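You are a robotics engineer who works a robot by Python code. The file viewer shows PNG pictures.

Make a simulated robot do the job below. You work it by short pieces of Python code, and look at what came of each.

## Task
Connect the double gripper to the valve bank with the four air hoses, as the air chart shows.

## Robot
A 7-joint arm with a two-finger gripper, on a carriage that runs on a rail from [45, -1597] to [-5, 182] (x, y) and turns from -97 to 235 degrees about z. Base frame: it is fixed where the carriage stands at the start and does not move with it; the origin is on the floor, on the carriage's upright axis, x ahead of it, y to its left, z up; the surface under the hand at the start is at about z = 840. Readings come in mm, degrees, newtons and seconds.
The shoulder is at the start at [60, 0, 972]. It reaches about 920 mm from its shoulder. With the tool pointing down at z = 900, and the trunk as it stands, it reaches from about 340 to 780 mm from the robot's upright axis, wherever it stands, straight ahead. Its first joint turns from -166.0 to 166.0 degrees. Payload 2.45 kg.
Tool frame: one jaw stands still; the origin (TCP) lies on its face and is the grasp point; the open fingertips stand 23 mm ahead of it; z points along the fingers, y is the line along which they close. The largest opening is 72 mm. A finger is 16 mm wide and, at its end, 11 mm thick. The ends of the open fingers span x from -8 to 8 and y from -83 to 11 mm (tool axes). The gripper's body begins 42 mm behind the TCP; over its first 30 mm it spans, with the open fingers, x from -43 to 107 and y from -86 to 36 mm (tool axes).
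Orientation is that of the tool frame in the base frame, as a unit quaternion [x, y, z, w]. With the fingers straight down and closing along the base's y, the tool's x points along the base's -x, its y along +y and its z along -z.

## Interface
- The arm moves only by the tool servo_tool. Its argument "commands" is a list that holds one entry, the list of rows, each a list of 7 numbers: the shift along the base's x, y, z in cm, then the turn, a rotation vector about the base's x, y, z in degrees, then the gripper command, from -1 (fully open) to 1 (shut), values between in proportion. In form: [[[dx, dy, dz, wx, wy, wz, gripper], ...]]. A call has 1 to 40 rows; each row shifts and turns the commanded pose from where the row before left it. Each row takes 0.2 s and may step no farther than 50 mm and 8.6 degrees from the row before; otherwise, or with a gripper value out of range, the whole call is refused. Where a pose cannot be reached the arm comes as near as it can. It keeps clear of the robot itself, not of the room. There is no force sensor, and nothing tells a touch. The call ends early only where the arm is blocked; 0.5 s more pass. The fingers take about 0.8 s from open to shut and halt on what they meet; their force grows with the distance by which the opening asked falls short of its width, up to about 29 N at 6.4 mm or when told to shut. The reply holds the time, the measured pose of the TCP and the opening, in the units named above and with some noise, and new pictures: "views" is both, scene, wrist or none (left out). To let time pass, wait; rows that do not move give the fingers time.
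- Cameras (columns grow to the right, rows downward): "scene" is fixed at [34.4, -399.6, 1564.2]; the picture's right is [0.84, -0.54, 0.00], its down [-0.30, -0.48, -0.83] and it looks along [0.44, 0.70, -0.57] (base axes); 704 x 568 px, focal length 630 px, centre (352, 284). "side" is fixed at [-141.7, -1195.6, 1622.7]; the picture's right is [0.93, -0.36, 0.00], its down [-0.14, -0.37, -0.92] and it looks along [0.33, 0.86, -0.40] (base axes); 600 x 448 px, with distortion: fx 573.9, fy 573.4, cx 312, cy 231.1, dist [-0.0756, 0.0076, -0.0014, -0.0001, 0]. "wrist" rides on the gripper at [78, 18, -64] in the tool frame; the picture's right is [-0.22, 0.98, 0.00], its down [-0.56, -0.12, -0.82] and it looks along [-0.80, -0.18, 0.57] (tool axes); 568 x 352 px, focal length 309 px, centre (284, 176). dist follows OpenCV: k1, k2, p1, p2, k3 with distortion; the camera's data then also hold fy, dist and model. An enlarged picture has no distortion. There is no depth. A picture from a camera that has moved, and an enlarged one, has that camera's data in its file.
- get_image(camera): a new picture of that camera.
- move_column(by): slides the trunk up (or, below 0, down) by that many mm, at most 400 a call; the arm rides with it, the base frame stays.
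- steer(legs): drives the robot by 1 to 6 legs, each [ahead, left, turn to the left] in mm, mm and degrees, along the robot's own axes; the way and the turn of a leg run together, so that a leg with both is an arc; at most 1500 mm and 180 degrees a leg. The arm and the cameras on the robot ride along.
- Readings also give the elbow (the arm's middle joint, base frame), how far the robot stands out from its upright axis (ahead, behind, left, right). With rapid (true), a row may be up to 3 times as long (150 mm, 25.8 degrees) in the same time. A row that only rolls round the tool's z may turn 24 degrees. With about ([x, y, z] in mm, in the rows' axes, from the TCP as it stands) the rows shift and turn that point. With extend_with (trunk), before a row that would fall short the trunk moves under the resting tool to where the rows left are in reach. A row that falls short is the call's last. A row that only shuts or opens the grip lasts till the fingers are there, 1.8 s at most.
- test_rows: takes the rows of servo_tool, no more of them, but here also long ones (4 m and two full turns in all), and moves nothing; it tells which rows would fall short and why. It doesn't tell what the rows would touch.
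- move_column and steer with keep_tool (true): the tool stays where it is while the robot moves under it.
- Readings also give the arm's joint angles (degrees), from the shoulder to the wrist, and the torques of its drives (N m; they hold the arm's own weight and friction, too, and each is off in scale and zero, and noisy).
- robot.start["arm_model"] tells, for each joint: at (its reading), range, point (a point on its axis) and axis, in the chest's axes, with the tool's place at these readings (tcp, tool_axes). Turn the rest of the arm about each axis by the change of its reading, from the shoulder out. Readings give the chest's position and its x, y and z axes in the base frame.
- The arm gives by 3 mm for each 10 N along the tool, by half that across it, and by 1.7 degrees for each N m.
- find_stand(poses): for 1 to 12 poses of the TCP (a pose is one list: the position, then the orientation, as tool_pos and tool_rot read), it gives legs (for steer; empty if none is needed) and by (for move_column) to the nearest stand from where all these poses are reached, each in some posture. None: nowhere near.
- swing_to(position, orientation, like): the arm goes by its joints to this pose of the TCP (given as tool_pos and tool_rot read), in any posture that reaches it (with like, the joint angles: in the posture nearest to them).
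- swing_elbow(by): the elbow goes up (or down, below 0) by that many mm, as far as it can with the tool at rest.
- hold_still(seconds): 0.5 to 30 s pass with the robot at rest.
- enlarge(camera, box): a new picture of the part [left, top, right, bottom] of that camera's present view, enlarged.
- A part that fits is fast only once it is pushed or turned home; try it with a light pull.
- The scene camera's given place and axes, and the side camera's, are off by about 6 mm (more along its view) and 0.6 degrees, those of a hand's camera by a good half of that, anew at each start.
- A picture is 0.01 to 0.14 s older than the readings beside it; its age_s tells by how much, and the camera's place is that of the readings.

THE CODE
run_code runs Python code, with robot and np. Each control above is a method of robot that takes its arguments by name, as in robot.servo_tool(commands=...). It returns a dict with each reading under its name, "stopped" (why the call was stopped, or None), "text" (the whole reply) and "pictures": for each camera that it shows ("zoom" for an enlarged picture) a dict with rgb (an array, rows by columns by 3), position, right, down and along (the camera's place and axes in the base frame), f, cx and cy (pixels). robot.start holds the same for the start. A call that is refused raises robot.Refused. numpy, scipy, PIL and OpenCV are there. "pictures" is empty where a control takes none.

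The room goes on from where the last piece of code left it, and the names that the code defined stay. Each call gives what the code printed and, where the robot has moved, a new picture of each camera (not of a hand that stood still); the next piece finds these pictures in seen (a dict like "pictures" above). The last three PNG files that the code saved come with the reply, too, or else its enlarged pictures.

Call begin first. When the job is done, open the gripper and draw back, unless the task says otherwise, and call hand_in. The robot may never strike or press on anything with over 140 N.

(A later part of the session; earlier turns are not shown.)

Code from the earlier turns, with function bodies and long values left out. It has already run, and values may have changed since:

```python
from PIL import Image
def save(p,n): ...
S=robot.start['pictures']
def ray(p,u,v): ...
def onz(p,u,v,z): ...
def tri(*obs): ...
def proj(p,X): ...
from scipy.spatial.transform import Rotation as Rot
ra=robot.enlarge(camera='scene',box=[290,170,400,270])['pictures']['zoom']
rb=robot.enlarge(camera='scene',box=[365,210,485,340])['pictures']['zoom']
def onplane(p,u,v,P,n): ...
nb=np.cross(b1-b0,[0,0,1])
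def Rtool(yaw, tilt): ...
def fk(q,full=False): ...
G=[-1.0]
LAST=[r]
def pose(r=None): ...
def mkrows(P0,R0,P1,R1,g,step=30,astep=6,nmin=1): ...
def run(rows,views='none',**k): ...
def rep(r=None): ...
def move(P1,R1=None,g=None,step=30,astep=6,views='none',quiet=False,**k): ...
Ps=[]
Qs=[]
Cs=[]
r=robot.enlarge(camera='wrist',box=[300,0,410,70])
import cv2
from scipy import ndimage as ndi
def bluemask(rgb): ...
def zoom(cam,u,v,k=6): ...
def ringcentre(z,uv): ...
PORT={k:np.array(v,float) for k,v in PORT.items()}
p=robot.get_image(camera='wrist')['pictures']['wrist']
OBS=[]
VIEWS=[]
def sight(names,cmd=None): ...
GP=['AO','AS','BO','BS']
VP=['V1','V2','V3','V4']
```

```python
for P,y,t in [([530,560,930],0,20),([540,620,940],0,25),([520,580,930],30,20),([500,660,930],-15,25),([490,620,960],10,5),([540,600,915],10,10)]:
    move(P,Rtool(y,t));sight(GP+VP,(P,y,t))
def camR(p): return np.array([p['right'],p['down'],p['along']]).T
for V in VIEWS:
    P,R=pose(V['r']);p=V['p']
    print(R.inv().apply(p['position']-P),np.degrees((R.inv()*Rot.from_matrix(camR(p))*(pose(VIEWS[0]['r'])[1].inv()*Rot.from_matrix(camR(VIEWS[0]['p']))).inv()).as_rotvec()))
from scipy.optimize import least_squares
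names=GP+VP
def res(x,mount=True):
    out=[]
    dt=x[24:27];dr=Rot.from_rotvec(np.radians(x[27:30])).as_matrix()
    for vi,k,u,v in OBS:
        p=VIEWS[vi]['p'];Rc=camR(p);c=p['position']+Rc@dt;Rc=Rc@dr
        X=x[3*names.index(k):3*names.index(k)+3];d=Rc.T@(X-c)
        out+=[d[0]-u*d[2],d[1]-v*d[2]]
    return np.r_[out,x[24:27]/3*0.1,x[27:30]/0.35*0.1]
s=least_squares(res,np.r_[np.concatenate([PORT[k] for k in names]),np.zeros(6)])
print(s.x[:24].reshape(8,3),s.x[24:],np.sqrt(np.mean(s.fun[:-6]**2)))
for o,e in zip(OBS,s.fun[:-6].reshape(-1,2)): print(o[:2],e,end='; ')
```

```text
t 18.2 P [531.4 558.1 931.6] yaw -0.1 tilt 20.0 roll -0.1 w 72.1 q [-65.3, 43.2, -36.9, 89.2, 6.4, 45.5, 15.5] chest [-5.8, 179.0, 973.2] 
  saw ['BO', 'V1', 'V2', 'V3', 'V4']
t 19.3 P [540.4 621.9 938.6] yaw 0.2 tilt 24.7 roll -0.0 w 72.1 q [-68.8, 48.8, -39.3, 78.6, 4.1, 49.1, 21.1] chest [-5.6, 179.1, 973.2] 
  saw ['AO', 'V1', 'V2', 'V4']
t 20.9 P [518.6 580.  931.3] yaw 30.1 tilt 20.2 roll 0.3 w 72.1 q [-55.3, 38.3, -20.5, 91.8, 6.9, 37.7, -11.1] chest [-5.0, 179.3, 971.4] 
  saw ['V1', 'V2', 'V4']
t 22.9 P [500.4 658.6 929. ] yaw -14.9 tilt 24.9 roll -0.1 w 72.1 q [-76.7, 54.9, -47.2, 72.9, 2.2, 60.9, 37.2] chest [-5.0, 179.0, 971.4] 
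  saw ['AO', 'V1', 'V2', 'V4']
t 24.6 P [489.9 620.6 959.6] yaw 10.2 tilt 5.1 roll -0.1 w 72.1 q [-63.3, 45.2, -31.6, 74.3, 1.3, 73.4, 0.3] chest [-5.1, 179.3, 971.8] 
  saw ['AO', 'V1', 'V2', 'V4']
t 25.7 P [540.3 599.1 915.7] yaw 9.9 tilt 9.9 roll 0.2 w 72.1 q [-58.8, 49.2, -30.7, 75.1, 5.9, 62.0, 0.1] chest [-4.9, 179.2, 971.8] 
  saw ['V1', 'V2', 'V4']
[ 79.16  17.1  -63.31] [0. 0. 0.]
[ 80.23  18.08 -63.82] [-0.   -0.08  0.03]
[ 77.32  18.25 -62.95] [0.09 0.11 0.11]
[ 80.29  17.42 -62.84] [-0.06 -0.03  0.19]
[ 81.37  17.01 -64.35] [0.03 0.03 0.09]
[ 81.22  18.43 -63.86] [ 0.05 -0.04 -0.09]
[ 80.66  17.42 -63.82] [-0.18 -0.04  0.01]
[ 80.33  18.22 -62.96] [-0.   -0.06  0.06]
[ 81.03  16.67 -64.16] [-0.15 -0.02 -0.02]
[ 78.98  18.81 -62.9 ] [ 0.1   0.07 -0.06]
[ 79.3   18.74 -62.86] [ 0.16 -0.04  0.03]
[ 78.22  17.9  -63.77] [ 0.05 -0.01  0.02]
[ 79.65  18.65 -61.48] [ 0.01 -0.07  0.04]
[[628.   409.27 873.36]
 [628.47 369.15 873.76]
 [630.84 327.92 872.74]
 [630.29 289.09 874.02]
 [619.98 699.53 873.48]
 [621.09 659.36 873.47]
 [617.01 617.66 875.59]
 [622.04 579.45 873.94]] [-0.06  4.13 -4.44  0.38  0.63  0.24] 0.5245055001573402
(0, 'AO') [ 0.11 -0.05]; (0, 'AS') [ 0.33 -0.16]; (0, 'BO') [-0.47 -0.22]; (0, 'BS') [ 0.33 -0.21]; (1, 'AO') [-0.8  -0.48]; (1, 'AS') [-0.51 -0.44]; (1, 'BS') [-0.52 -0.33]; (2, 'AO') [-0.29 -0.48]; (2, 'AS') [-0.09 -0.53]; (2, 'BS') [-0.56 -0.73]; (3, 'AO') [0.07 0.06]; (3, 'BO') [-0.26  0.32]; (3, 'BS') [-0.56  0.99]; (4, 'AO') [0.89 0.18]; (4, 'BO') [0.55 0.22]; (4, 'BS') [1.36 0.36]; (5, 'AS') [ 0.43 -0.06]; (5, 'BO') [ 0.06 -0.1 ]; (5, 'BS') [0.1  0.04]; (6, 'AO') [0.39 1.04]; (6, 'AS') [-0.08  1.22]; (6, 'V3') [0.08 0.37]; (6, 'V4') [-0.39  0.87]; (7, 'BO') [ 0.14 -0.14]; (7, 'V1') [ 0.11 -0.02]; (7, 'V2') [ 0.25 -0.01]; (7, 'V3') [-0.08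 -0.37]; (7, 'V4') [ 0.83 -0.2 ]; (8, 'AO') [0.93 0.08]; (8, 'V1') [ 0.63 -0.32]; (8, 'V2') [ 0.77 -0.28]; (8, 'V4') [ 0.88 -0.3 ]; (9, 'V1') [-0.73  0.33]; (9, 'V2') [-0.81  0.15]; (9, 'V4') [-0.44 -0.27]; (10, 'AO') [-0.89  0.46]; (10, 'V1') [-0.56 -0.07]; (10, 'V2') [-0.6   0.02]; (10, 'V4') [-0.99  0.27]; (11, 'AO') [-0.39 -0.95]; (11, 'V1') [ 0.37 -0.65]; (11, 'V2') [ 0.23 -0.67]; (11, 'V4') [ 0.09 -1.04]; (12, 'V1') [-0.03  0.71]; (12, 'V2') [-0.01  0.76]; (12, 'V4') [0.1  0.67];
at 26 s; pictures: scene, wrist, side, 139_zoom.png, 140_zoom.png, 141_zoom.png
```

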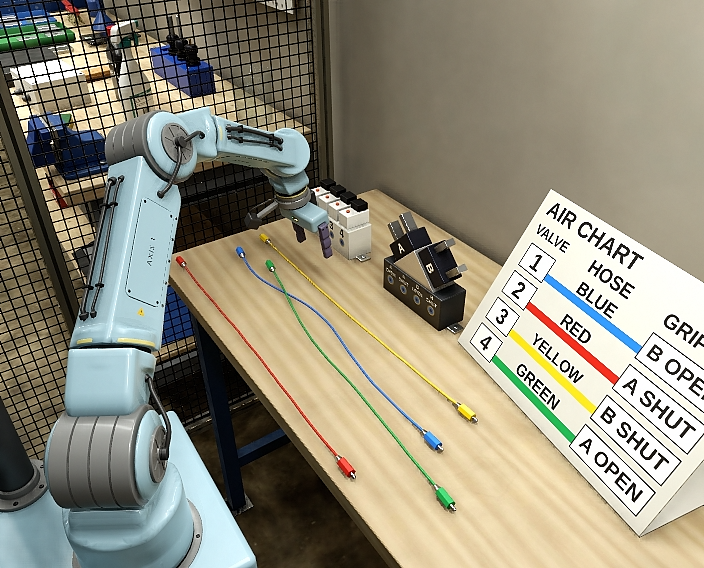

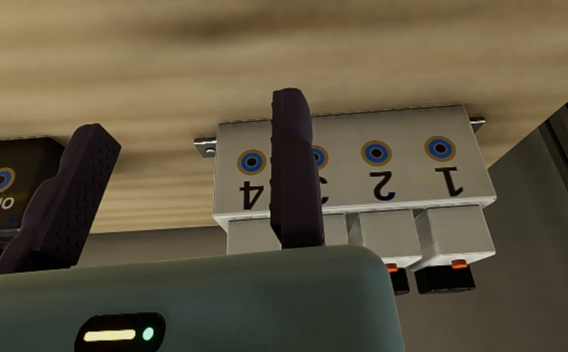

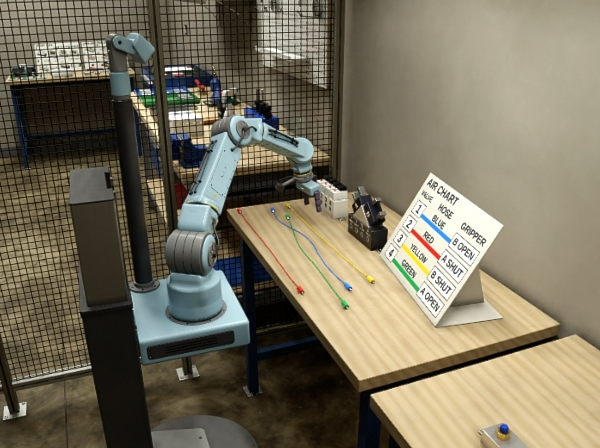

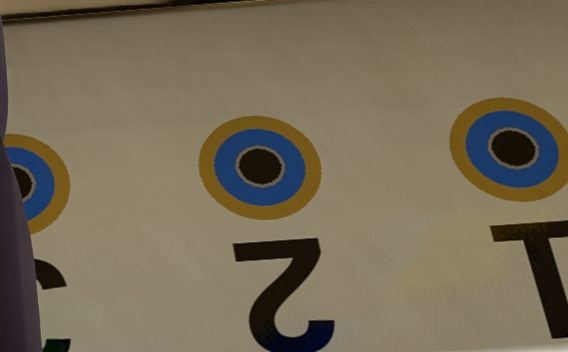

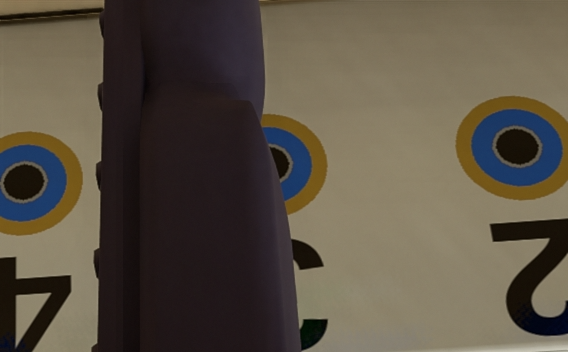

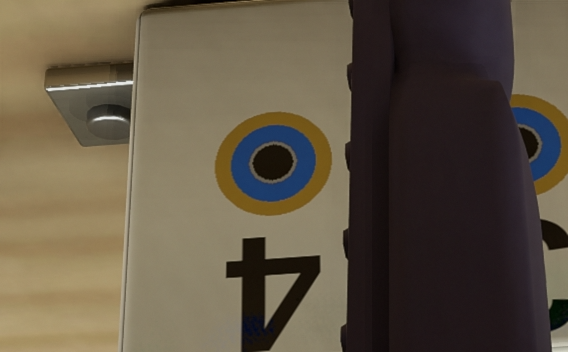

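```python
Pc,Rc_=pose(VIEWS[0]['r']);VIEWS[0]['c']=(Pc,Rc_)
for i in range(1,len(VIEWS)):
    Pp,Rp=pose(VIEWS[i-1]['r']);P,y,t=VIEWS[i]['cmd']
    Pc=Pc+np.array(P)-Pp;Rc_=Rtool(y,t)*Rp.inv()*Rc_
    VIEWS[i]['c']=(Pc,Rc_)
M0=Rot.from_matrix(camR(VIEWS[0]['p']));M0=pose(VIEWS[0]['r'])[1].inv()*M0
c0=np.mean([pose(V['r'])[1].inv().apply(V['p']['position']-pose(V['r'])[0]) for V in VIEWS],0);print(c0)
for V in VIEWS:
    P,R=pose(V['r']);Pc,Rc_=V['c'];p=V['p'];Rcam=Rot.from_matrix(camR(p))*M0.inv()
    Pcam=p['position']-Rcam.apply(c0)
    print('read-cmd',P-Pc,np.degrees((R*Rc_.inv()).as_rotvec()),' cam-cmd',Pcam-Pc,np.degrees((Rcam*Rc_.inv()).as_rotvec()))
```

```text
[ 79.83  17.9  -63.31]
read-cmd [0. 0. 0.] [0. 0. 0.]  cam-cmd [ 0.61 -0.79  0.28] [ 0.  0. -0.]
read-cmd [ 1.4  0.4 -0.9] [-0.02  0.04  0.11]  cam-cmd [ 0.85  0.55 -0.48] [-0.01 -0.04  0.09]
read-cmd [-0.5  0.4 -0.8] [ 0.03 -0.02  0.11]  cam-cmd [ 1.62  1.49 -0.45] [-0.05  0.06 -0.02]
read-cmd [ 0.8 -0.8  0.6] [-0.08  0.04 -0.24]  cam-cmd [ 0.24 -1.28  0.01] [ 0.01 -0.04 -0.4 ]
read-cmd [-0.  -1.  -0.1] [-0.02  0.01 -0.21]  cam-cmd [-1.75 -2.04  0.61] [-0.03  0.04 -0.3 ]
read-cmd [-0.3 -2.  -0.4] [-0.03 -0.14 -0.32]  cam-cmd [-1.68 -1.39  0.09] [-0.08 -0.18 -0.23]
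read-cmd [-1.  -0.7 -0. ] [-0.04 -0.18 -0.45]  cam-cmd [-1.92 -0.98  0.21] [ 0.13 -0.22 -0.4 ]
read-cmd [ 0.4 -2.6  1.6] [-0.13 -0.22 -0.59]  cam-cmd [ 0.06 -2.37  1.2 ] [-0.11 -0.28 -0.65]
read-cmd [ 0.8 -0.7  0.2] [-0.13  0.07 -0.37]  cam-cmd [-0.61 -1.74  0.47] [-0.    0.05 -0.29]
read-cmd [-0.6 -0.7  1.5] [ 0.19 -0.07 -0.29]  cam-cmd [-0.25  0.51  1.33] [ 0.06 -0.07 -0.27]
read-cmd [-0.2 -2.1  0.5] [-0.   -0.11 -0.14]  cam-cmd [ 0.6  -1.66  0.41] [-0.14 -0.11 -0.22]
read-cmd [-0.3 -1.5  0.1] [-0.1  -0.18  0.08]  cam-cmd [ 1.26 -1.3   0.73] [-0.14 -0.2   0.06]
read-cmd [ 0.  -2.4  0.8] [ 0.06 -0.07 -0.02]  cam-cmd [ 0.41 -1.63 -0.87] [ 0.07 -0.13 -0.06]
at 26 s; pictures: none, as the robot has not moved
```

```python
def ports_of(x):
    D={}
    for j,N in enumerate((GP,VP)):
        c=x[4*j:4*j+3];a=np.radians(x[4*j+3]);e=np.array([-np.sin(a),np.cos(a),0])
        for i,k in enumerate(N): D[k]=c+e*x[8]*(1.5-i)
    return D
def res2(x):
    D=ports_of(x);out=[]
    ct=c0+x[9:12];Rm=M0*Rot.from_rotvec(np.radians(x[12:15]));fs=1+x[15]/100
    T=[]
    for i,V in enumerate(VIEWS):
        P,R=pose(V['r']);p=V['p'];Rcam=Rot.from_matrix(camR(p))*M0.inv();Pcam=p['position']-Rcam.apply(c0)
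        Pt=P+x[16+6*i:19+6*i];Rt=Rot.from_rotvec(np.radians(x[19+6*i:22+6*i]))*R
        out+=list((Pt-P)/0.7)+list((Pt-Pcam)/0.7)+list(np.degrees((Rt*R.inv()).as_rotvec())/0.08)+list(np.degrees((Rt*Rcam.inv()).as_rotvec())/0.08)
        T.append((Pt+Rt.apply(ct),(Rt*Rm).as_matrix()))
    out+=list(x[9:12]/3)+list(x[12:15]/0.4)+[x[15]/0.5]
    for vi,k,u,v in OBS:
        c,Rc=T[vi];d=Rc.T@(D[k]-c)
        out+=[(d[0]*fs-u*d[2])/0.05,(d[1]*fs-v*d[2])/0.05]
    return np.array(out)
x0=np.r_[629,349,873,2,621,639,873,1,40,np.zeros(7),np.zeros(6*len(VIEWS))]
s=least_squares(res2,x0);x=s.x
cov=np.linalg.inv(s.jac.T@s.jac);print(x[:16]);print(np.sqrt(np.diag(cov))[:16]);print('img rms',0.05*np.sqrt(np.mean(s.fun[-2*len(OBS):]**2)),2*s.cost)
for i,V in enumerate(VIEWS):
    P,R=pose(V['r']);Pc,Rc_=V['c'];p=V['p'];Rcam=Rot.from_matrix(camR(p))*M0.inv();Pcam=p['position']-Rcam.apply(c0)
    Pt=P+x[16+6*i:19+6*i]
    print('true-read',Pt-P,'true-cam',Pt-Pcam,'true-cmd',Pt-Pc,x[19+6*i:22+6*i])
```

```text
[629.39 349.86 874.52   1.53 621.68 639.77 874.52   1.5   39.99   1.29
   2.02  -4.69  -0.15   0.37   0.26  -0.1 ]
[0.55 0.67 1.14 0.09 0.56 0.67 1.13 0.08 0.06 0.81 0.75 1.07 0.08 0.08
 0.04 0.28]
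img rms 0.011467960349654999 78.79971688474939
true-read [ 0.64 -0.29 -0.21] true-cam [ 0.03  0.51 -0.49] true-cmd [ 0.64 -0.29 -0.21] [ 0.01 -0.    0.  ]
true-read [-0.45 -0.31  0.02] true-cam [ 0.1  -0.45 -0.4 ] true-cmd [ 0.95  0.09 -0.88] [-0.   -0.03 -0.01]
true-read [0.74 0.13 0.28] true-cam [-1.37 -0.96 -0.07] true-cmd [ 0.24  0.53 -0.52] [-0.03  0.04 -0.07]
true-read [-0.63 -0.57 -0.41] true-cam [-0.06 -0.08  0.18] true-cmd [ 0.17 -1.37  0.19] [ 0.04 -0.03 -0.1 ]
true-read [-0.41  0.08 -0.18] true-cam [ 1.34  1.12 -0.89] true-cmd [-0.41 -0.92 -0.28] [-0.01  0.02 -0.01]
true-read [-0.73  0.79  0.34] true-cam [ 0.65  0.17 -0.15] true-cmd [-1.03 -1.21 -0.06] [-0.04 -0.02  0.04]
true-read [-0.13 -0.51  1.01] true-cam [ 0.79 -0.23  0.8 ] true-cmd [-1.13 -1.21  1.01] [ 0.1  -0.04  0.01]
true-read [-0.3   0.77 -0.22] true-cam [0.03 0.53 0.18] true-cmd [ 0.1  -1.83  1.38] [ 0.04 -0.03 -0.02]
true-read [-1.06 -0.22  0.13] true-cam [ 0.35  0.82 -0.14] true-cmd [-0.26 -0.92  0.33] [ 0.03 -0.01  0.07]
true-read [ 0.26  0.1  -0.03] true-cam [-0.09 -1.12  0.13] true-cmd [-0.34 -0.6   1.47] [-0.08 -0.    0.  ]
true-read [ 0.38 -0.23 -0.15] true-cam [-0.42 -0.66 -0.06] true-cmd [ 0.18 -2.33  0.35] [-0.07  0.   -0.05]
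true-read [0.52 0.32 0.15] true-cam [-1.04  0.13 -0.48] true-cmd [ 0.22 -1.18  0.25] [ 0.02  0.   -0.04]
true-read [ 0.64  0.47 -0.51] true-cam [ 0.23 -0.3   1.17] true-cmd [ 0.64 -1.93  0.29] [-0.02 -0.04 -0.02]
at 26 s; pictures: none, as the robot has not moved
```

```python
PORT=ports_of(x);FACE=1.5
CT=c0+x[9:12];RM=M0*Rot.from_rotvec(np.radians(x[12:15]));FS=1+x[15]/100
print(PORT,CT)
EST=[*pose()]
def campose(p):
    Rcam=Rot.from_matrix(camR(p))*M0.inv();return p['position']-Rcam.apply(c0),Rcam
def blend(A,B,w):
    return A[0]+(B[0]-A[0])*w, Rot.from_rotvec((B[1]*A[1].inv()).as_rotvec()*w)*A[1]
def meas(r):
    m=pose(r)
    if 'wrist' in r['pictures']: m=blend(m,campose(r['pictures']['wrist']),0.5)
    return m
def move(P1,R1=None,g=None,step=30,astep=6,quiet=False,extra=0,**k):
    P0,R0=EST
    if R1 is None: R1=R0
    if g is not None: G[0]=g
    P1=np.array(P1,float)
    r=run(mkrows(P0,R0,P1,R1,G[0],step,astep)+[[0,0,0,0,0,0,float(G[0])]]*extra,'wrist',**k)
    m=meas(r);e=np.linalg.norm(m[0]-P1);ea=np.degrees((m[1]*R1.inv()).magnitude())
    if e>3.5 or ea>1.2 or r['stopped']:
        print('OFF by',m[0]-P1,ea);EST[:]=m
    else: EST[:]=blend((P1,R1),m,0.6 if np.linalg.norm(P1-P0)>25 else 0.25)
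    if not quiet: rep(r)
    return r
def fixw(p,T=None):
    P,R=T or EST;Rc=(R*RM).as_matrix();q=dict(p)
    q.update(position=P+R.apply(CT),right=Rc[:,0],down=Rc[:,1],along=Rc[:,2],f=p['f']*FS);return q
def gw(w): return float(np.clip(1-2*w/72.1,-1,1))
# correct scene camera
pts=[(ra,PORT[k],uv) for k,uv in zip(VP,[(166.5,283.5),(220.5,324.5),(276.5,367.5),(334.5,411.5)])]+[(rb,PORT[k],uv) for k,uv in zip(GP,[(201.5,303.5),(257.5,346.5),(316.5,392.5),(377.5,439.5)])]
def adj(p,y):
    Rc=camR(p)@Rot.from_rotvec(np.radians(y[3:6])).as_matrix();q=dict(p);q.update(position=p['position']+y[:3],right=Rc[:,0],down=Rc[:,1],along=Rc[:,2]);return q
s=least_squares(lambda y:np.r_[np.concatenate([(proj(adj(p,y),X)-uv)/1.0 for p,X,uv in pts]),y[:3]/6,y[3:]/0.6],np.zeros(6));YS=s.x;print(YS,s.fun)
fixs=lambda p:adj(p,YS)
for uv in [(141,333),(373,513)]: print(onplane(fixs(ra),*uv,PORT['V1'],np.array([1,0.026,0])))
for uv in [(171,343),(415,529)]: print(onplane(fixs(rb),*uv,PORT['AO'],np.array([1,0.026,0])))
sc=fixs(S['scene'])
for n,uv in [('red',(346,466)),('green',(445,499)),('blue',(433,440)),('yellow',(467,412)),('yel2',(265,238)),('blue2',(241,253)),('green2',(270,266)),('red2',(181,261)),('corner',(159,259)),('edge',(390,567))]: print(n,onz(sc,*uv,847.5))
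EST[:]=pose()
move([470,570,930],Rtool(45,15),g=gw(40));r=move([475,580,900],Rtool(90,15))
```

```text
{'AO': array([627.79, 409.83, 874.52]), 'AS': array([628.86, 369.85, 874.52]), 'BO': array([629.93, 329.87, 874.52]), 'BS': array([631.  , 289.89, 874.52]), 'V1': array([620.11, 699.74, 874.52]), 'V2': array([621.15, 659.76, 874.52]), 'V3': array([622.2 , 619.78, 874.52]), 'V4': array([623.24, 579.8 , 874.52])} [ 81.12  19.92 -68.01]
[-3.01  2.35 -3.78 -0.37 -0.16  0.71] [ 0.41 -0.08  0.03 -0.04 -0.19 -0.35 -0.11  0.1  -0.07  0.81 -0.01  0.65
 -0.32 -0.5   0.21 -0.47 -0.5   0.39 -0.63 -0.61 -0.26  1.18]
[619.51 722.85 841.27]
[623.88 554.81 842.87]
[627.23 431.31 841.23]
[631.6  263.32 844.71]
red [330.32  99.7  847.5 ]
green [411.38 -18.23 847.5 ]
blue [461.67  69.85 847.5 ]
yellow [539.9   84.78 847.5 ]
yel2 [514.51 729.75 847.5 ]
blue2 [443.54 701.45 847.5 ]
green2 [472.45 620.91 847.5 ]
red2 [324.66 742.63 847.5 ]
corner [288.42 776.24 847.5 ]
edge [294.35 -56.71 847.5 ]
t 27.5 P [469.1 571.4 929.9] yaw 44.9 tilt 15.0 roll -0.4 w 40.0 q [-54.9, 34.2, -16.8, 98.1, 6.9, 40.5, -26.3] chest [-4.9, 179.2, 971.8] 
t 29.5 P [474.7 580.4 900. ] yaw 89.8 tilt 15.0 roll 0.0 w 40.0 q [-37.2, 38.8, 4.2, 93.6, 2.2, 45.3, -71.5] chest [-5.3, 178.9, 973.1]
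at 29 s; pictures: scene, wrist, side
```

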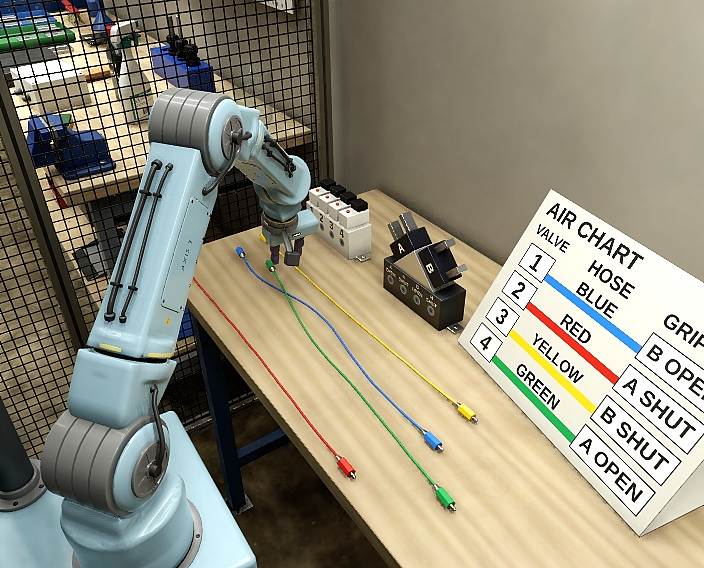

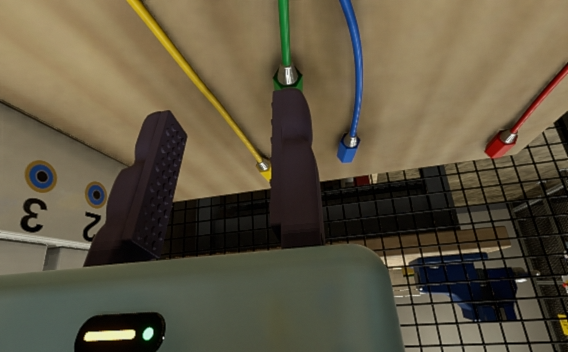

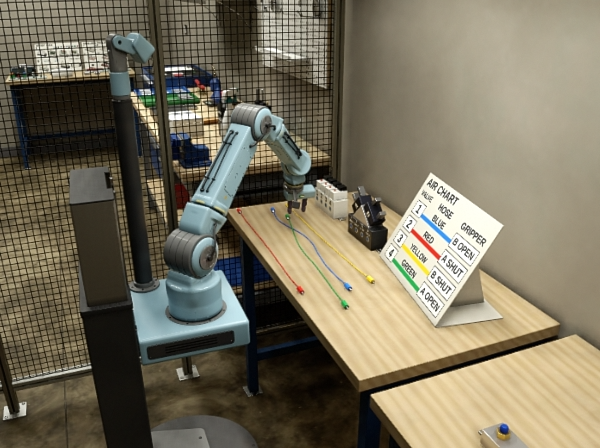

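```python
def look(X,k=4,name=None):
    p=fixw(robot.get_image(camera='wrist')['pictures']['wrist']);u,v=proj(p,X)
    z=fixw(zoom('wrist',u,v,k))
    if name: save(z,name)
    return z
X=np.array([472,622,848.])
move([472,608,915],Rtool(90,0));z1=look(X,4,'a.png')
move([470,620,915],Rtool(10,0));z2=look(X,4,'b.png')
move([465,605,915],Rtool(50,0));z3=look(X,4,'c.png')
```

```text
t 30.5 P [472.2 607.2 914.4] yaw 89.8 tilt -0.3 roll -0.2 w 40.0 q [-48.8, 43.3, -5.1, 80.0, -14.5, 66.9, -65.1] chest [-5.2, 178.8, 973.1] 
t 33.8 P [470.5 618.8 915.3] yaw 10.2 tilt 0.1 roll -0.1 w 40.0 q [-61.2, 46.5, -26.0, 78.1, 1.7, 70.8, 2.1] chest [-5.1, 178.9, 972.9] 
t 36.1 P [464.2 603.6 915.1] yaw 50.1 tilt 0.1 roll -0.2 w 40.0 q [-55.3, 42.9, -15.7, 82.2, -5.4, 66.2, -31.6] chest [-4.9, 179.7, 971.1]
at 36 s; pictures: scene, wrist, side, a.png, b.png, c.png
```

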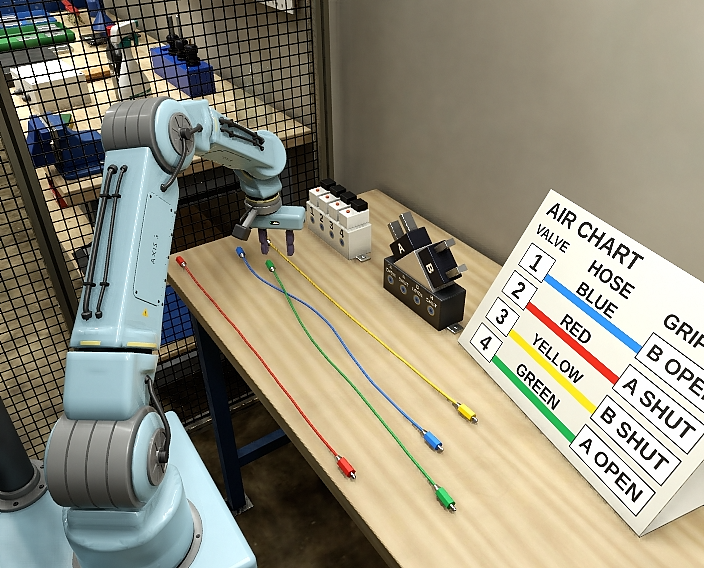

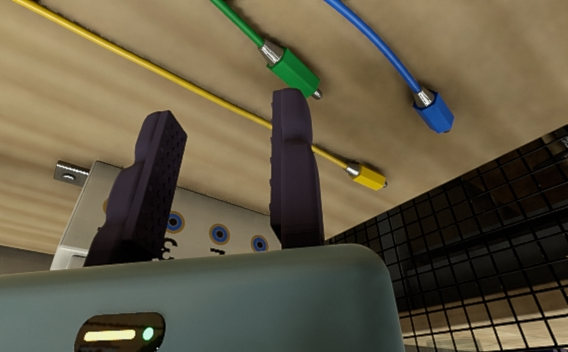

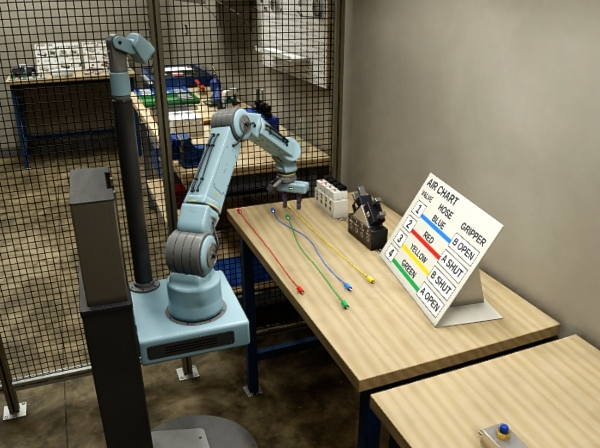

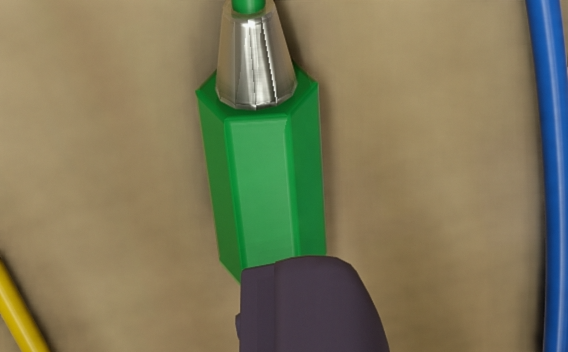

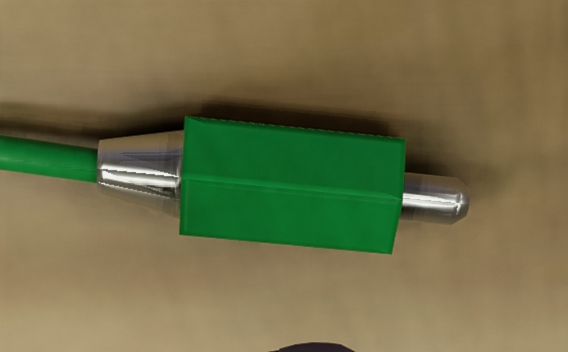

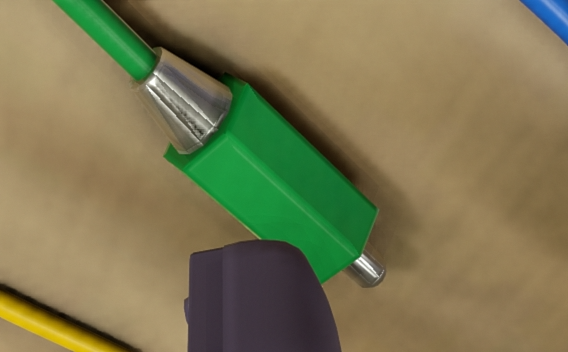

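```python
def plugpt(y,ph,s,Rr):
    # y: centre xyz,yaw,pitch,roll ; ph: vertex angle from left side ; s: along axis
    R=Rot.from_euler('ZYX',[y[3],y[4],y[5]],degrees=True)
    return y[:3]+R.apply([s,Rr*np.cos(np.radians(ph)),Rr*np.sin(np.radians(ph))])
cor=[(z2,0,-1,(186,116)),(z2,0,1,(405,140)),(z2,60,-1,(181,177)),(z2,60,1,(402,198)),(z2,120,-1,(180,235)),(z2,120,1,(392,254)),
(z1,0,-1,(319,82)),(z1,60,-1,(289,113)),(z1,120,-1,(225,118)),(z1,180,-1,(196,91)),(z1,180,1,(221,262)),
(z3,0,-1,(246,82)),(z3,120,-1,(182,170)),(z3,180,-1,(164,155)),(z3,0,1,(378,208)),(z3,60,1,(360,257))]
zs=[z1,z2,z3]
def f(y):
    o=[]
    for z,ph,e,uv in cor:
        i=[k for k in range(3) if zs[k] is z][0]
        o+=list(proj(z,plugpt(y,ph,e*y[7]/2,y[6])+y[10+3*i:13+3*i])-uv)
    o+=list(proj(z2,plugpt(y,0,y[7]/2+y[8],0)+y[13:16])-(471,202))
    o+=list(proj(z2,plugpt(y,0,-y[7]/2-y[9],0)+y[13:16])-(98,161))
    return np.r_[np.array(o)/1.5,y[10:]/0.45]
s=least_squares(f,np.r_[472,622,848,90,0,0,8,28,9,10,np.zeros(9)]);print(s.x,s.fun,np.sqrt(np.diag(np.linalg.inv(s.jac.T@s.jac)))[:10])
```

```text
[474.54 622.64 846.3   81.7   -1.11   0.42   7.5   25.93   9.62  10.51
   0.17   0.12   0.06  -0.34  -0.13  -0.08   0.17   0.01   0.02] [ 0.29 -0.6   0.24 -1.15  0.62 -0.17 -0.11  0.78  0.03 -1.4  -0.69 -0.23
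  0.15 -0.38 -0.53  0.71  0.12  0.13  0.27 -0.89  0.14  0.33  0.55  0.16
 -0.35 -0.69 -0.44  0.17  0.58  0.87 -0.25 -0.57 -0.06  0.57 -0.25  2.48
  0.38  0.28  0.13 -0.75 -0.29 -0.19  0.37  0.01  0.05] [0.43 0.39 0.77 0.31 0.52 0.66 0.07 0.19 0.23 0.23]
at 36 s; pictures: none, as the robot has not moved
```

```python
TZ=839.9;TILT=25
def grasp_pose(C,yaw,side=0.5,up=0.0,tilt=None,s=-6.2):
    R=Rtool(yaw,tilt or TILT);a=np.array([np.cos(np.radians(yaw)),np.sin(np.radians(yaw)),0]);l=np.array([-a[1],a[0],0])
    K=np.array([C[0],C[1],TZ+1.0+up])+a*s+l*(7.5+side)
    return K-R.apply([8,0,23]),R
Cg,yg=s.x[:3].copy(),s.x[3]
move(*grasp_pose(Cg,yg,5,40),g=gw(30))
move(*grasp_pose(Cg,yg,5,12),step=15)
z=look(Cg,3,'a.png')
def overlay(z,y,name,col=(255,0,255)):
    im=z['rgb'].copy()
    for e in(-13,13):
        for ph in range(0,360,60):
            a=proj(z,plugpt(y,ph,e,7.5));b=proj(z,plugpt(y,ph+60,e,7.5));c=proj(z,plugpt(y,ph,-e,7.5))
            for q in(b,c): cv2.line(im,tuple(np.round((a-.5)*16).astype(int).tolist()),tuple(np.round((q-.5)*16).astype(int).tolist()),col,1,cv2.LINE_AA,4)
    for e in(23,-23.5):
        cv2.circle(im,tuple(np.round(proj(z,plugpt(y,0,e,0))).astype(int).tolist()),3,col,1)
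    Image.fromarray(im).save(name)
overlay(z,np.r_[Cg,yg,0,0],'a.png')
```

```text
t 38.1 P [460.1 615.2 904. ] yaw 81.6 tilt 25.0 roll -0.0 w 29.8 q [-35.2, 37.8, 10.6, 97.4, 12.3, 31.2, -63.8] chest [-4.8, 179.6, 971.1] 
t 38.9 P [461.6 615.4 876.7] yaw 81.6 tilt 25.1 roll 0.0 w 29.8 q [-34.3, 40.5, 11.8, 98.4, 13.6, 27.1, -64.0] chest [-4.9, 179.6, 971.1]
at 39 s; pictures: scene, wrist, side, a.png
```

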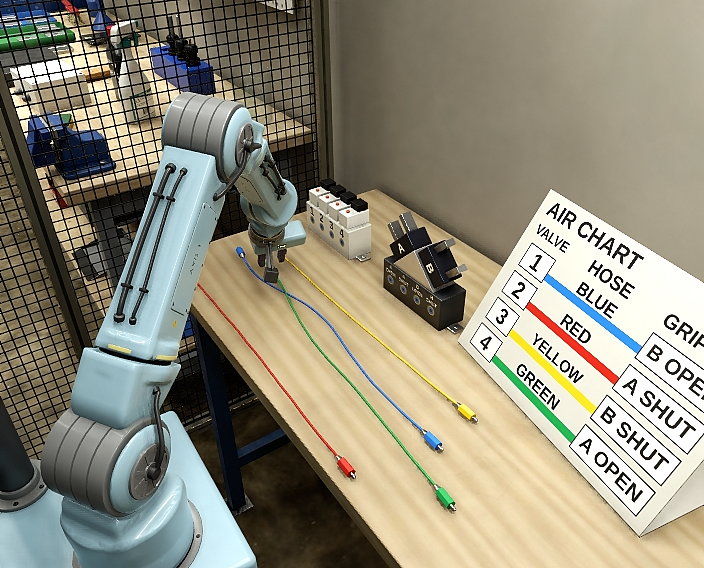

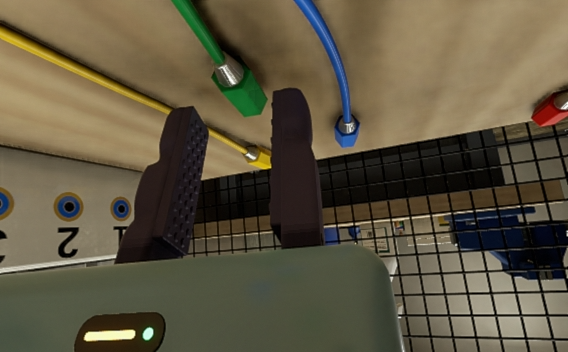

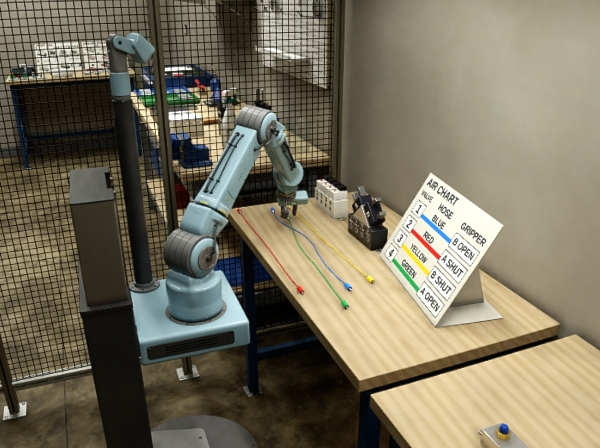

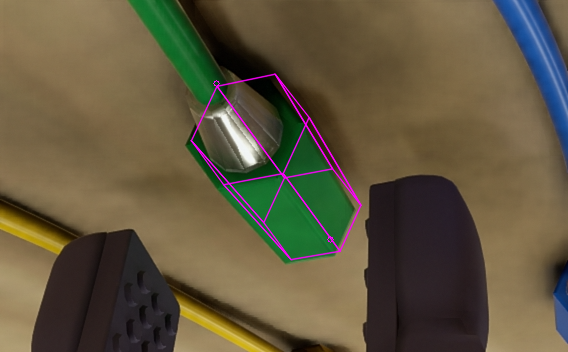

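```python
P,R=EST
for t in [(8,0,23),(8,11,23),(-8,0,23),(8,-29.8,23),(-8,-29.8,23),(8,-40.8,23)]: print(t,proj(z,P+R.apply(t)))
move(*grasp_pose(Cg,yg,3,2),step=8)
z=look(Cg,5);overlay(z,np.r_[Cg,yg,0,0],'a.png')
p=fixs(robot.get_image(camera='scene')['pictures']['scene'])
save(zoom('scene',*proj(p,Cg+[0,0,10])),'b.png')
save(zoom('side',287,212),'c.png')
```

```text
(8, 0, 23) [368.12 185.16]
(8, 11, 23) [455.57 169.3 ]
(-8, 0, 23) [396.6  275.32]
(8, -29.8, 23) [145.19 225.59]
(-8, -29.8, 23) [194.22 308.31]
(8, -40.8, 23) [ 67.68 239.65]
t 39.8 P [462.4 614.6 867. ] yaw 81.6 tilt 25.1 roll 0.0 w 29.8 q [-34.0, 41.6, 12.2, 98.4, 13.9, 26.0, -64.2] chest [-4.9, 179.6, 971.1]
at 40 s; pictures: scene, wrist, side, a.png, b.png, c.png
```

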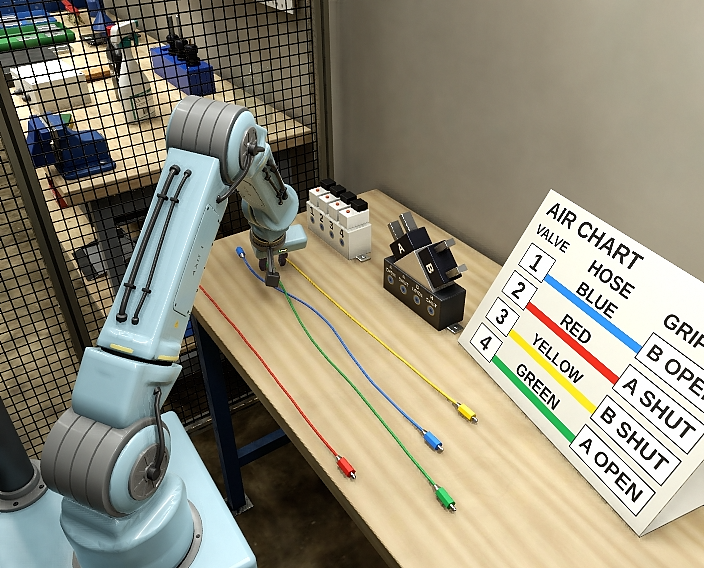

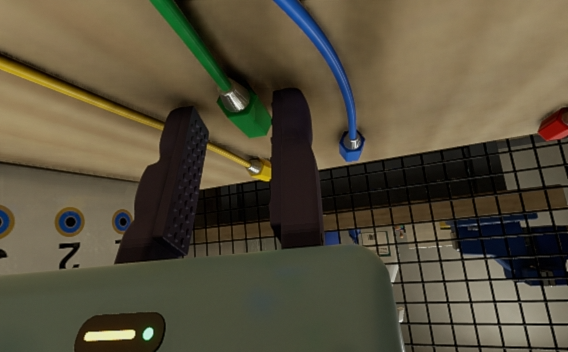

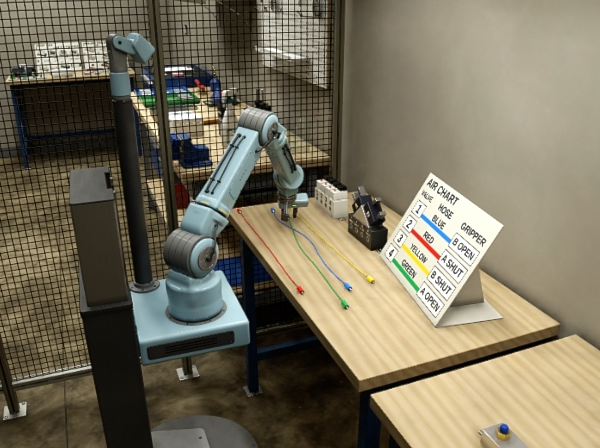

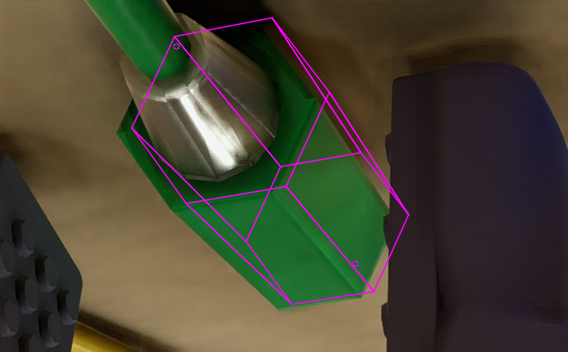

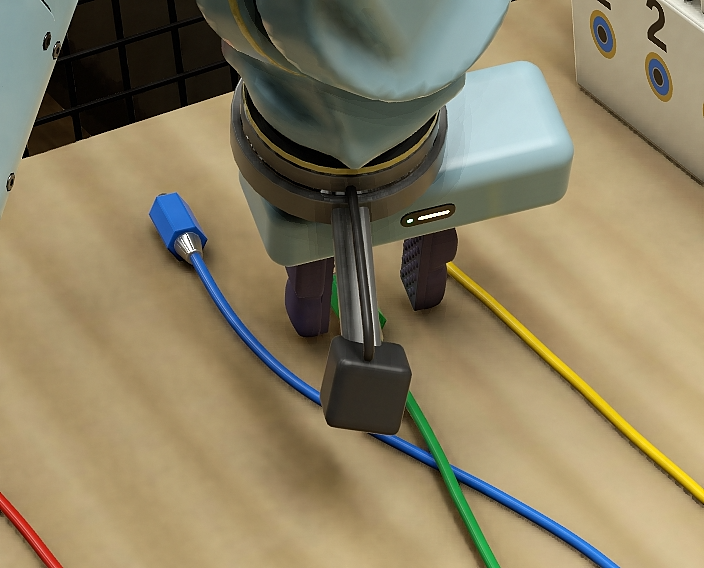

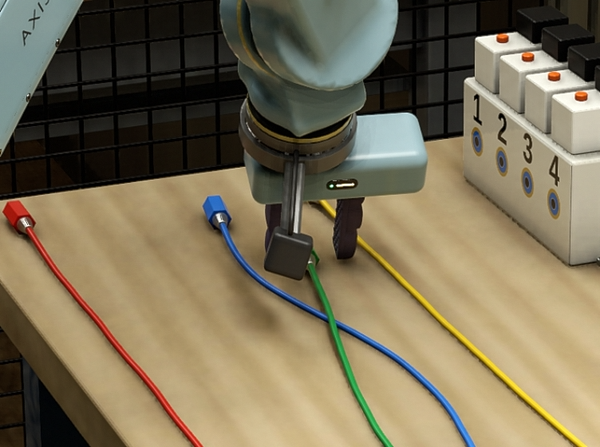

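```python
from scipy.spatial import ConvexHull
def colness(rgb,col):
    a=cv2.GaussianBlur(rgb.astype(np.float32),(0,0),0.8);r,g,b=a[...,0],a[...,1],a[...,2];s=r+g+b+8
    if col=='green': return (g-r)/s/0.14
    if col=='blue': return (b-r)/s/0.12
    if col=='red': return (r-g-0.0)/s/0.36
    if col=='yellow': return (np.minimum(r,g)-b)/s/0.30
def projs(p,X):
    d=np.asarray(X,float)-p['position'];z=d@p['along']
    return np.c_[p['cx']+p['f']*(d@p['right'])/z,p['cy']+p['f']*(d@p['down'])/z]
HEX=np.array([[e,7.5*np.cos(np.radians(ph)),7.5*np.sin(np.radians(ph))] for e in(-13,13) for ph in range(0,360,60)])
def circ(s,r,n=16): return np.array([[s,r*np.cos(t),r*np.sin(t)] for t in np.arange(n)*2*np.pi/n])
CONE=np.r_[circ(-13,5.3),circ(-23.5,3.2)];PIN=np.r_[circ(13,3.1),circ(23,3.1)];HOSE=np.r_[circ(-23,2.6),circ(-45,5)]
def X_of(y,pts): return y[:3]+Rot.from_euler('ZYX',y[3:6],degrees=True).apply(pts)
def hullmask(z,X,dil):
    m=np.zeros(z['rgb'].shape[:2],np.uint8);uv=projs(z,X)
    cv2.fillConvexPoly(m,cv2.convexHull(np.round(uv).astype(np.int32)),1)
    return cv2.dilate(m,np.ones((2*dil+1,2*dil+1),np.uint8))>0
def fingermask(z,T,w):
    P,R=T;m=np.zeros(z['rgb'].shape[:2],bool)
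    for y0,y1 in((-0.6,13),(-w-13,-w+0.6)):
        m|=hullmask(z,P+R.apply([[a,b,c] for a in(-8,8) for b in(y0,y1) for c in(-35,23)]),0)
    return m
def fitplug(z,y0,col,sig=(5,5,5,10,5,10),name=None,fm=None,rng0=2.5,prior=None):
    cn=colness(z['rgb'],col);y=np.array(y0,float);H,W=cn.shape;yp=np.array(y0 if prior is None else prior,float)
    a=z['rgb'].astype(float);a=cv2.GaussianBlur(a,(0,0),1.5)
    fing=(a[...,2]>a[...,1]*1.02)&(a[...,0]>a[...,1]*1.02)&(a[...,2]>0.72*a[...,0])&(a.max(2)<110)
    for it,rng in enumerate([rng0,rng0*0.6,1.0,0.6,0.4,0.4]):
        ppm=z['f']/((y[:3]-z['position'])@z['along'])
        uv=projs(z,X_of(y,HEX));hv=ConvexHull(uv).vertices;c=uv[hv].mean(0)
        ex=hullmask(z,X_of(y,CONE),int(ppm*0.4))|hullmask(z,X_of(y,HOSE),int(ppm*0.3))
        exf=fing&cv2.dilate(fm.astype(np.uint8),np.ones((25,25),np.uint8)).astype(bool) if fm is not None else np.zeros_like(ex)
        exf=ndi.binary_opening(exf,iterations=2)
        D=[]
        for i,j in zip(hv,np.roll(hv,-1)):
            e=uv[j]-uv[i];L=np.linalg.norm(e);n=np.array([e[1],-e[0]])/L
            if n@(uv[i]-c)<0:n=-n
            for t in np.arange(0.5*ppm,L-0.5*ppm,0.35*ppm)/L:
                q=uv[i]+t*e;ds=np.arange(-rng*ppm,rng*ppm+.01,0.5);Q=q+ds[:,None]*n-0.5
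                if Q.min()<1 or Q[:,0].max()>W-2 or Q[:,1].max()>H-2 or ex[int(q[1]),int(q[0])]: continue
                v=ndi.map_coordinates(cn,[Q[:,1],Q[:,0]],order=1)
                k=np.nonzero((v[:-1]>=1)&(v[1:]<1))[0]
                if not len(k): continue
                k=k[np.argmin(abs(ds[k]))];lo=v[min(k+8,len(v)-1)];hi=v[max(k-8,0)];mid=(lo+hi)/2
                k2=np.nonzero((v[:-1]>=mid)&(v[1:]<mid))[0]
                if not len(k2): continue
                k=k2[np.argmin(abs(k2-k))];d=ds[k]+0.5*(v[k]-mid)/(v[k]-v[k+1]);pt=q+d*n;o=np.clip(pt+4*n,0,[W-1,H-1]).astype(int)
                if exf[o[1],o[0]] or ex[o[1],o[0]]: continue
                D.append((i,j,*pt))
        if len(D)<12: print('few edge points',len(D));break
        D=np.array(D);I=D[:,0].astype(int);J=D[:,1].astype(int)
        def f(y):
            uv=projs(z,X_of(y,HEX));e=uv[J]-uv[I];e/=np.linalg.norm(e,axis=1)[:,None];d=D[:,2:]-uv[I]
            r=(d[:,0]*e[:,1]-d[:,1]*e[:,0])/ppm;sc=max(0.08,rng/5)
            return np.r_[np.sign(r)*np.sqrt(np.log1p((r/sc)**2))*sc/0.15,(y-yp)/np.array(sig)]
        s=least_squares(f,y);y=s.x
    if name:
        im=np.clip(z['rgb'].astype(float)*1.3,0,255).astype(np.uint8);uv=projs(z,X_of(y,HEX))
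        ip=lambda a:tuple(np.round((a-.5)*16).astype(int).tolist())
        for i in range(12):
            for j in([(i+1)%6+6*(i//6)]+([i+6] if i<6 else [])): cv2.line(im,ip(uv[i]),ip(uv[j]),(255,0,255),1,cv2.LINE_AA,4)
        for d in D: cv2.circle(im,ip(np.array(d[2:])),20,(255,255,255),-1,cv2.LINE_AA,4)
        for e in projs(z,X_of(y,[[23,0,0],[-23.5,0,0]])): cv2.circle(im,ip(e),50,(0,255,255),1,cv2.LINE_AA,4)
        Image.fromarray(im).save(name)
    sd=np.sqrt(np.diag(np.linalg.inv(s.jac.T@s.jac)))
    print(' fit',y,'sd',sd,'n',len(D),'rms %.3f'%(0.15*np.sqrt(np.mean(s.fun[:-6]**2))))
    return y
yy=fitplug(z,np.r_[Cg,yg,0,0],'green',name='a.png',fm=fingermask(z,EST,29.8))
fitplug(z2,np.r_[Cg,yg,0,0],'green',name='b.png');fitplug(z3,np.r_[Cg,yg,0,0],'green',name='c.png')
```

```text
fit [475.76 622.6  846.53  81.45  -0.11   0.32] sd [0.11 0.23 0.11 0.17 0.21 0.46] n 143 rms 0.037
 fit [473.49 622.28 847.4   80.5    1.18  -0.6 ] sd [0.66 0.06 1.02 0.73 1.14 0.82] n 182 rms 0.031
 fit [474.79 622.94 846.1   80.05   2.3    0.58] sd [0.41 0.36 0.73 0.77 1.68 0.7 ] n 160 rms 0.043
at 40 s; pictures: a.png, b.png, c.png
```

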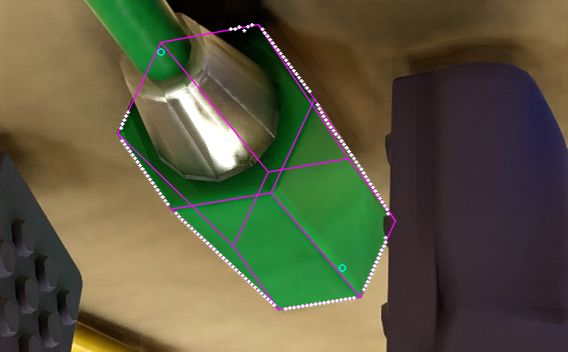

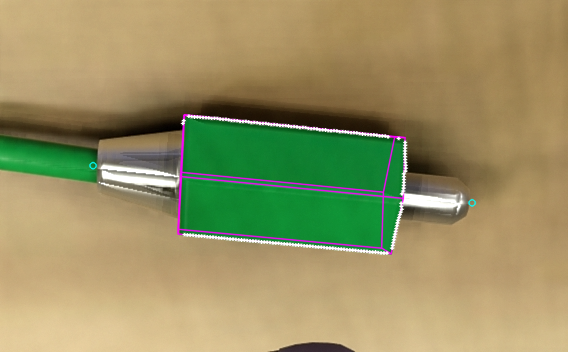

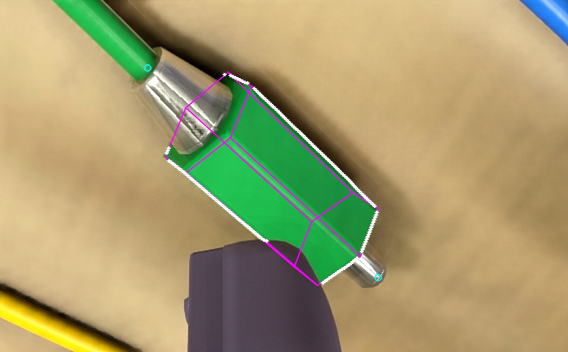

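```python
def intool(y,T=None):
    P,R=T or EST;Rp=Rot.from_euler('ZYX',y[3:6],degrees=True)
    return R.inv().apply(y[:3]-P),R.inv()*Rp
def inworld(H,T=None):
    P,R=T or EST;return np.r_[P+R.apply(H[0]),(R*H[1]).as_euler('ZYX',degrees=True)]
def showH(H):
    e=(Rtool(0,TILT)*H[1]).as_euler('ZYX',degrees=True);print('  in hand',H[0],'yaw/pitch/roll at nominal',e,'w',LAST[0]['width'])
def measplug(y0,col,name='a.png',k=5,**kw):
    z=look(y0[:3]-Rot.from_euler('ZYX',y0[3:6],degrees=True).apply([4,0,0]),k)
    return fitplug(z,y0,col,name=name,fm=fingermask(z,EST,LAST[0]['width']),**kw)
def grip(g,n=1):
    G[0]=g;r=run([[0,0,0,0,0,0,float(g)]]*n,'wrist');print('grip',r['width']);return r
TZ=yy[2]-6.5
move(*grasp_pose(yy,yy[3],0.4,0),step=5,extra=1)
yy=measplug(yy,'green','a.png');showH(intool(yy))
grip(gw(19));grip(1,2)
y2=measplug(yy,'green','b.png');H=intool(y2);showH(H)
```

```text
t 40.4 P [466.7 614.9 865.7] yaw 81.6 tilt 25.1 roll 0.0 w 29.8 q [-33.7, 42.2, 12.1, 97.6, 13.6, 26.4, -64.4] chest [-4.9, 179.7, 971.1] 
 fit [476.08 621.71 846.48  81.31   0.09   0.11] sd [0.12 0.24 0.11 0.24 0.24 0.51] n 106 rms 0.035
  in hand [ 1.18 -8.29 20.4 ] yaw/pitch/roll at nominal [-0.18  0.09  0.12] w 29.8
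grip 18.8
grip 13.6
 fit [476.16 621.28 846.08  75.42   7.88  -0.92] sd [0.16 0.36 0.17 0.29 0.46 0.62] n 70 rms 0.046
  in hand [ 1.72 -8.43 20.58] yaw/pitch/roll at nominal [-6.06  7.89 -0.91] w 13.6
at 42 s; pictures: scene, wrist, side, a.png, b.png
```

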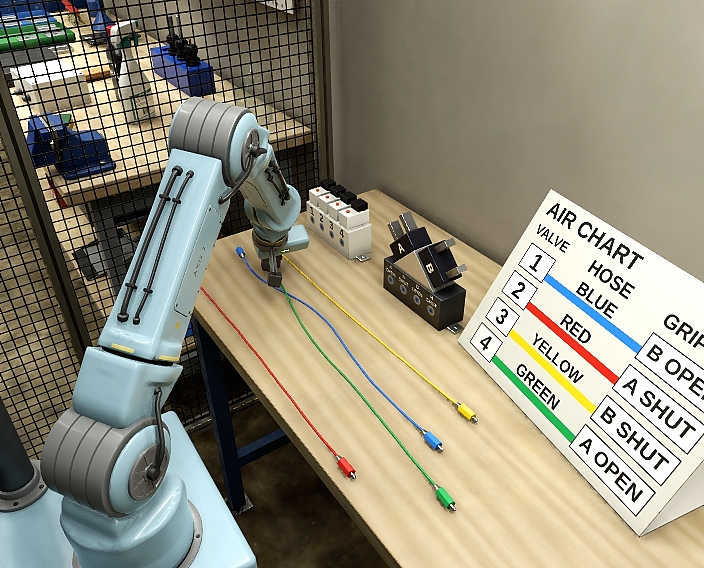

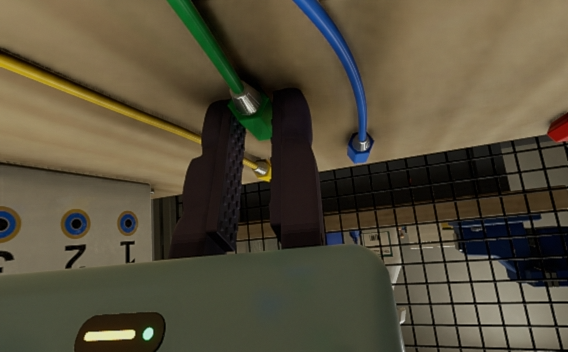

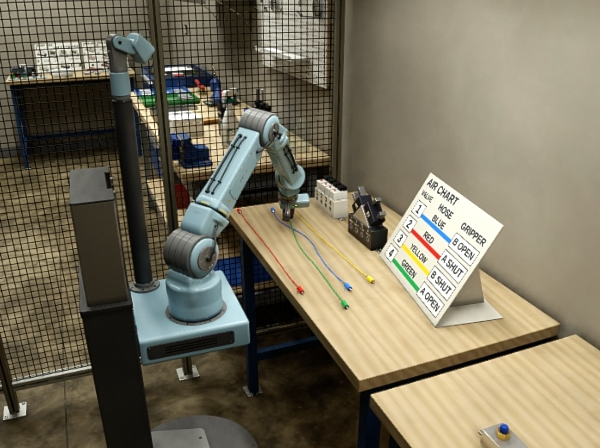

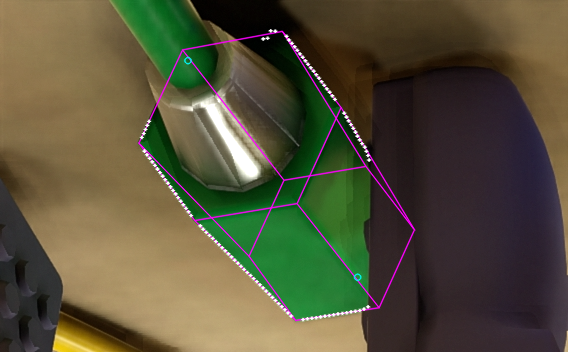

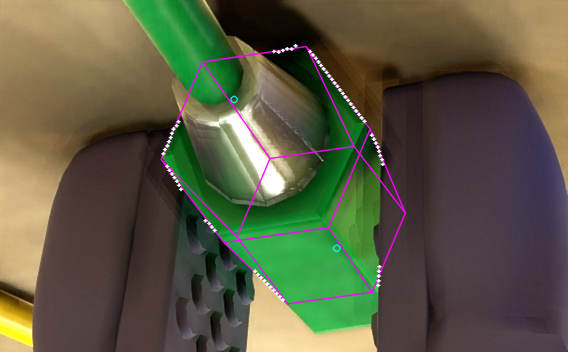

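```python
def fingermask(z,T,w):
    P,R=T
    return hullmask(z,P+R.apply([[a,b,c] for a in(-8,8) for b in(0.2,13) for c in(-35,23)]),0)
y0=yy.copy();y0[:3]+=EST[1].apply([0,1,0])
y2=measplug(y0,'green','b.png',sig=(3,3,3,1.5,3,10),rng0=2.0);H=intool(y2);showH(H)
```

```text
fit [475.12 621.66 847.42  81.26   0.35  -0.04] sd [0.2  0.4  0.19 0.26 0.32 0.6 ] n 81 rms 0.042
  in hand [ 0.95 -7.35 19.46] yaw/pitch/roll at nominal [-0.23  0.36 -0.03] w 13.6
at 42 s; pictures: b.png
```

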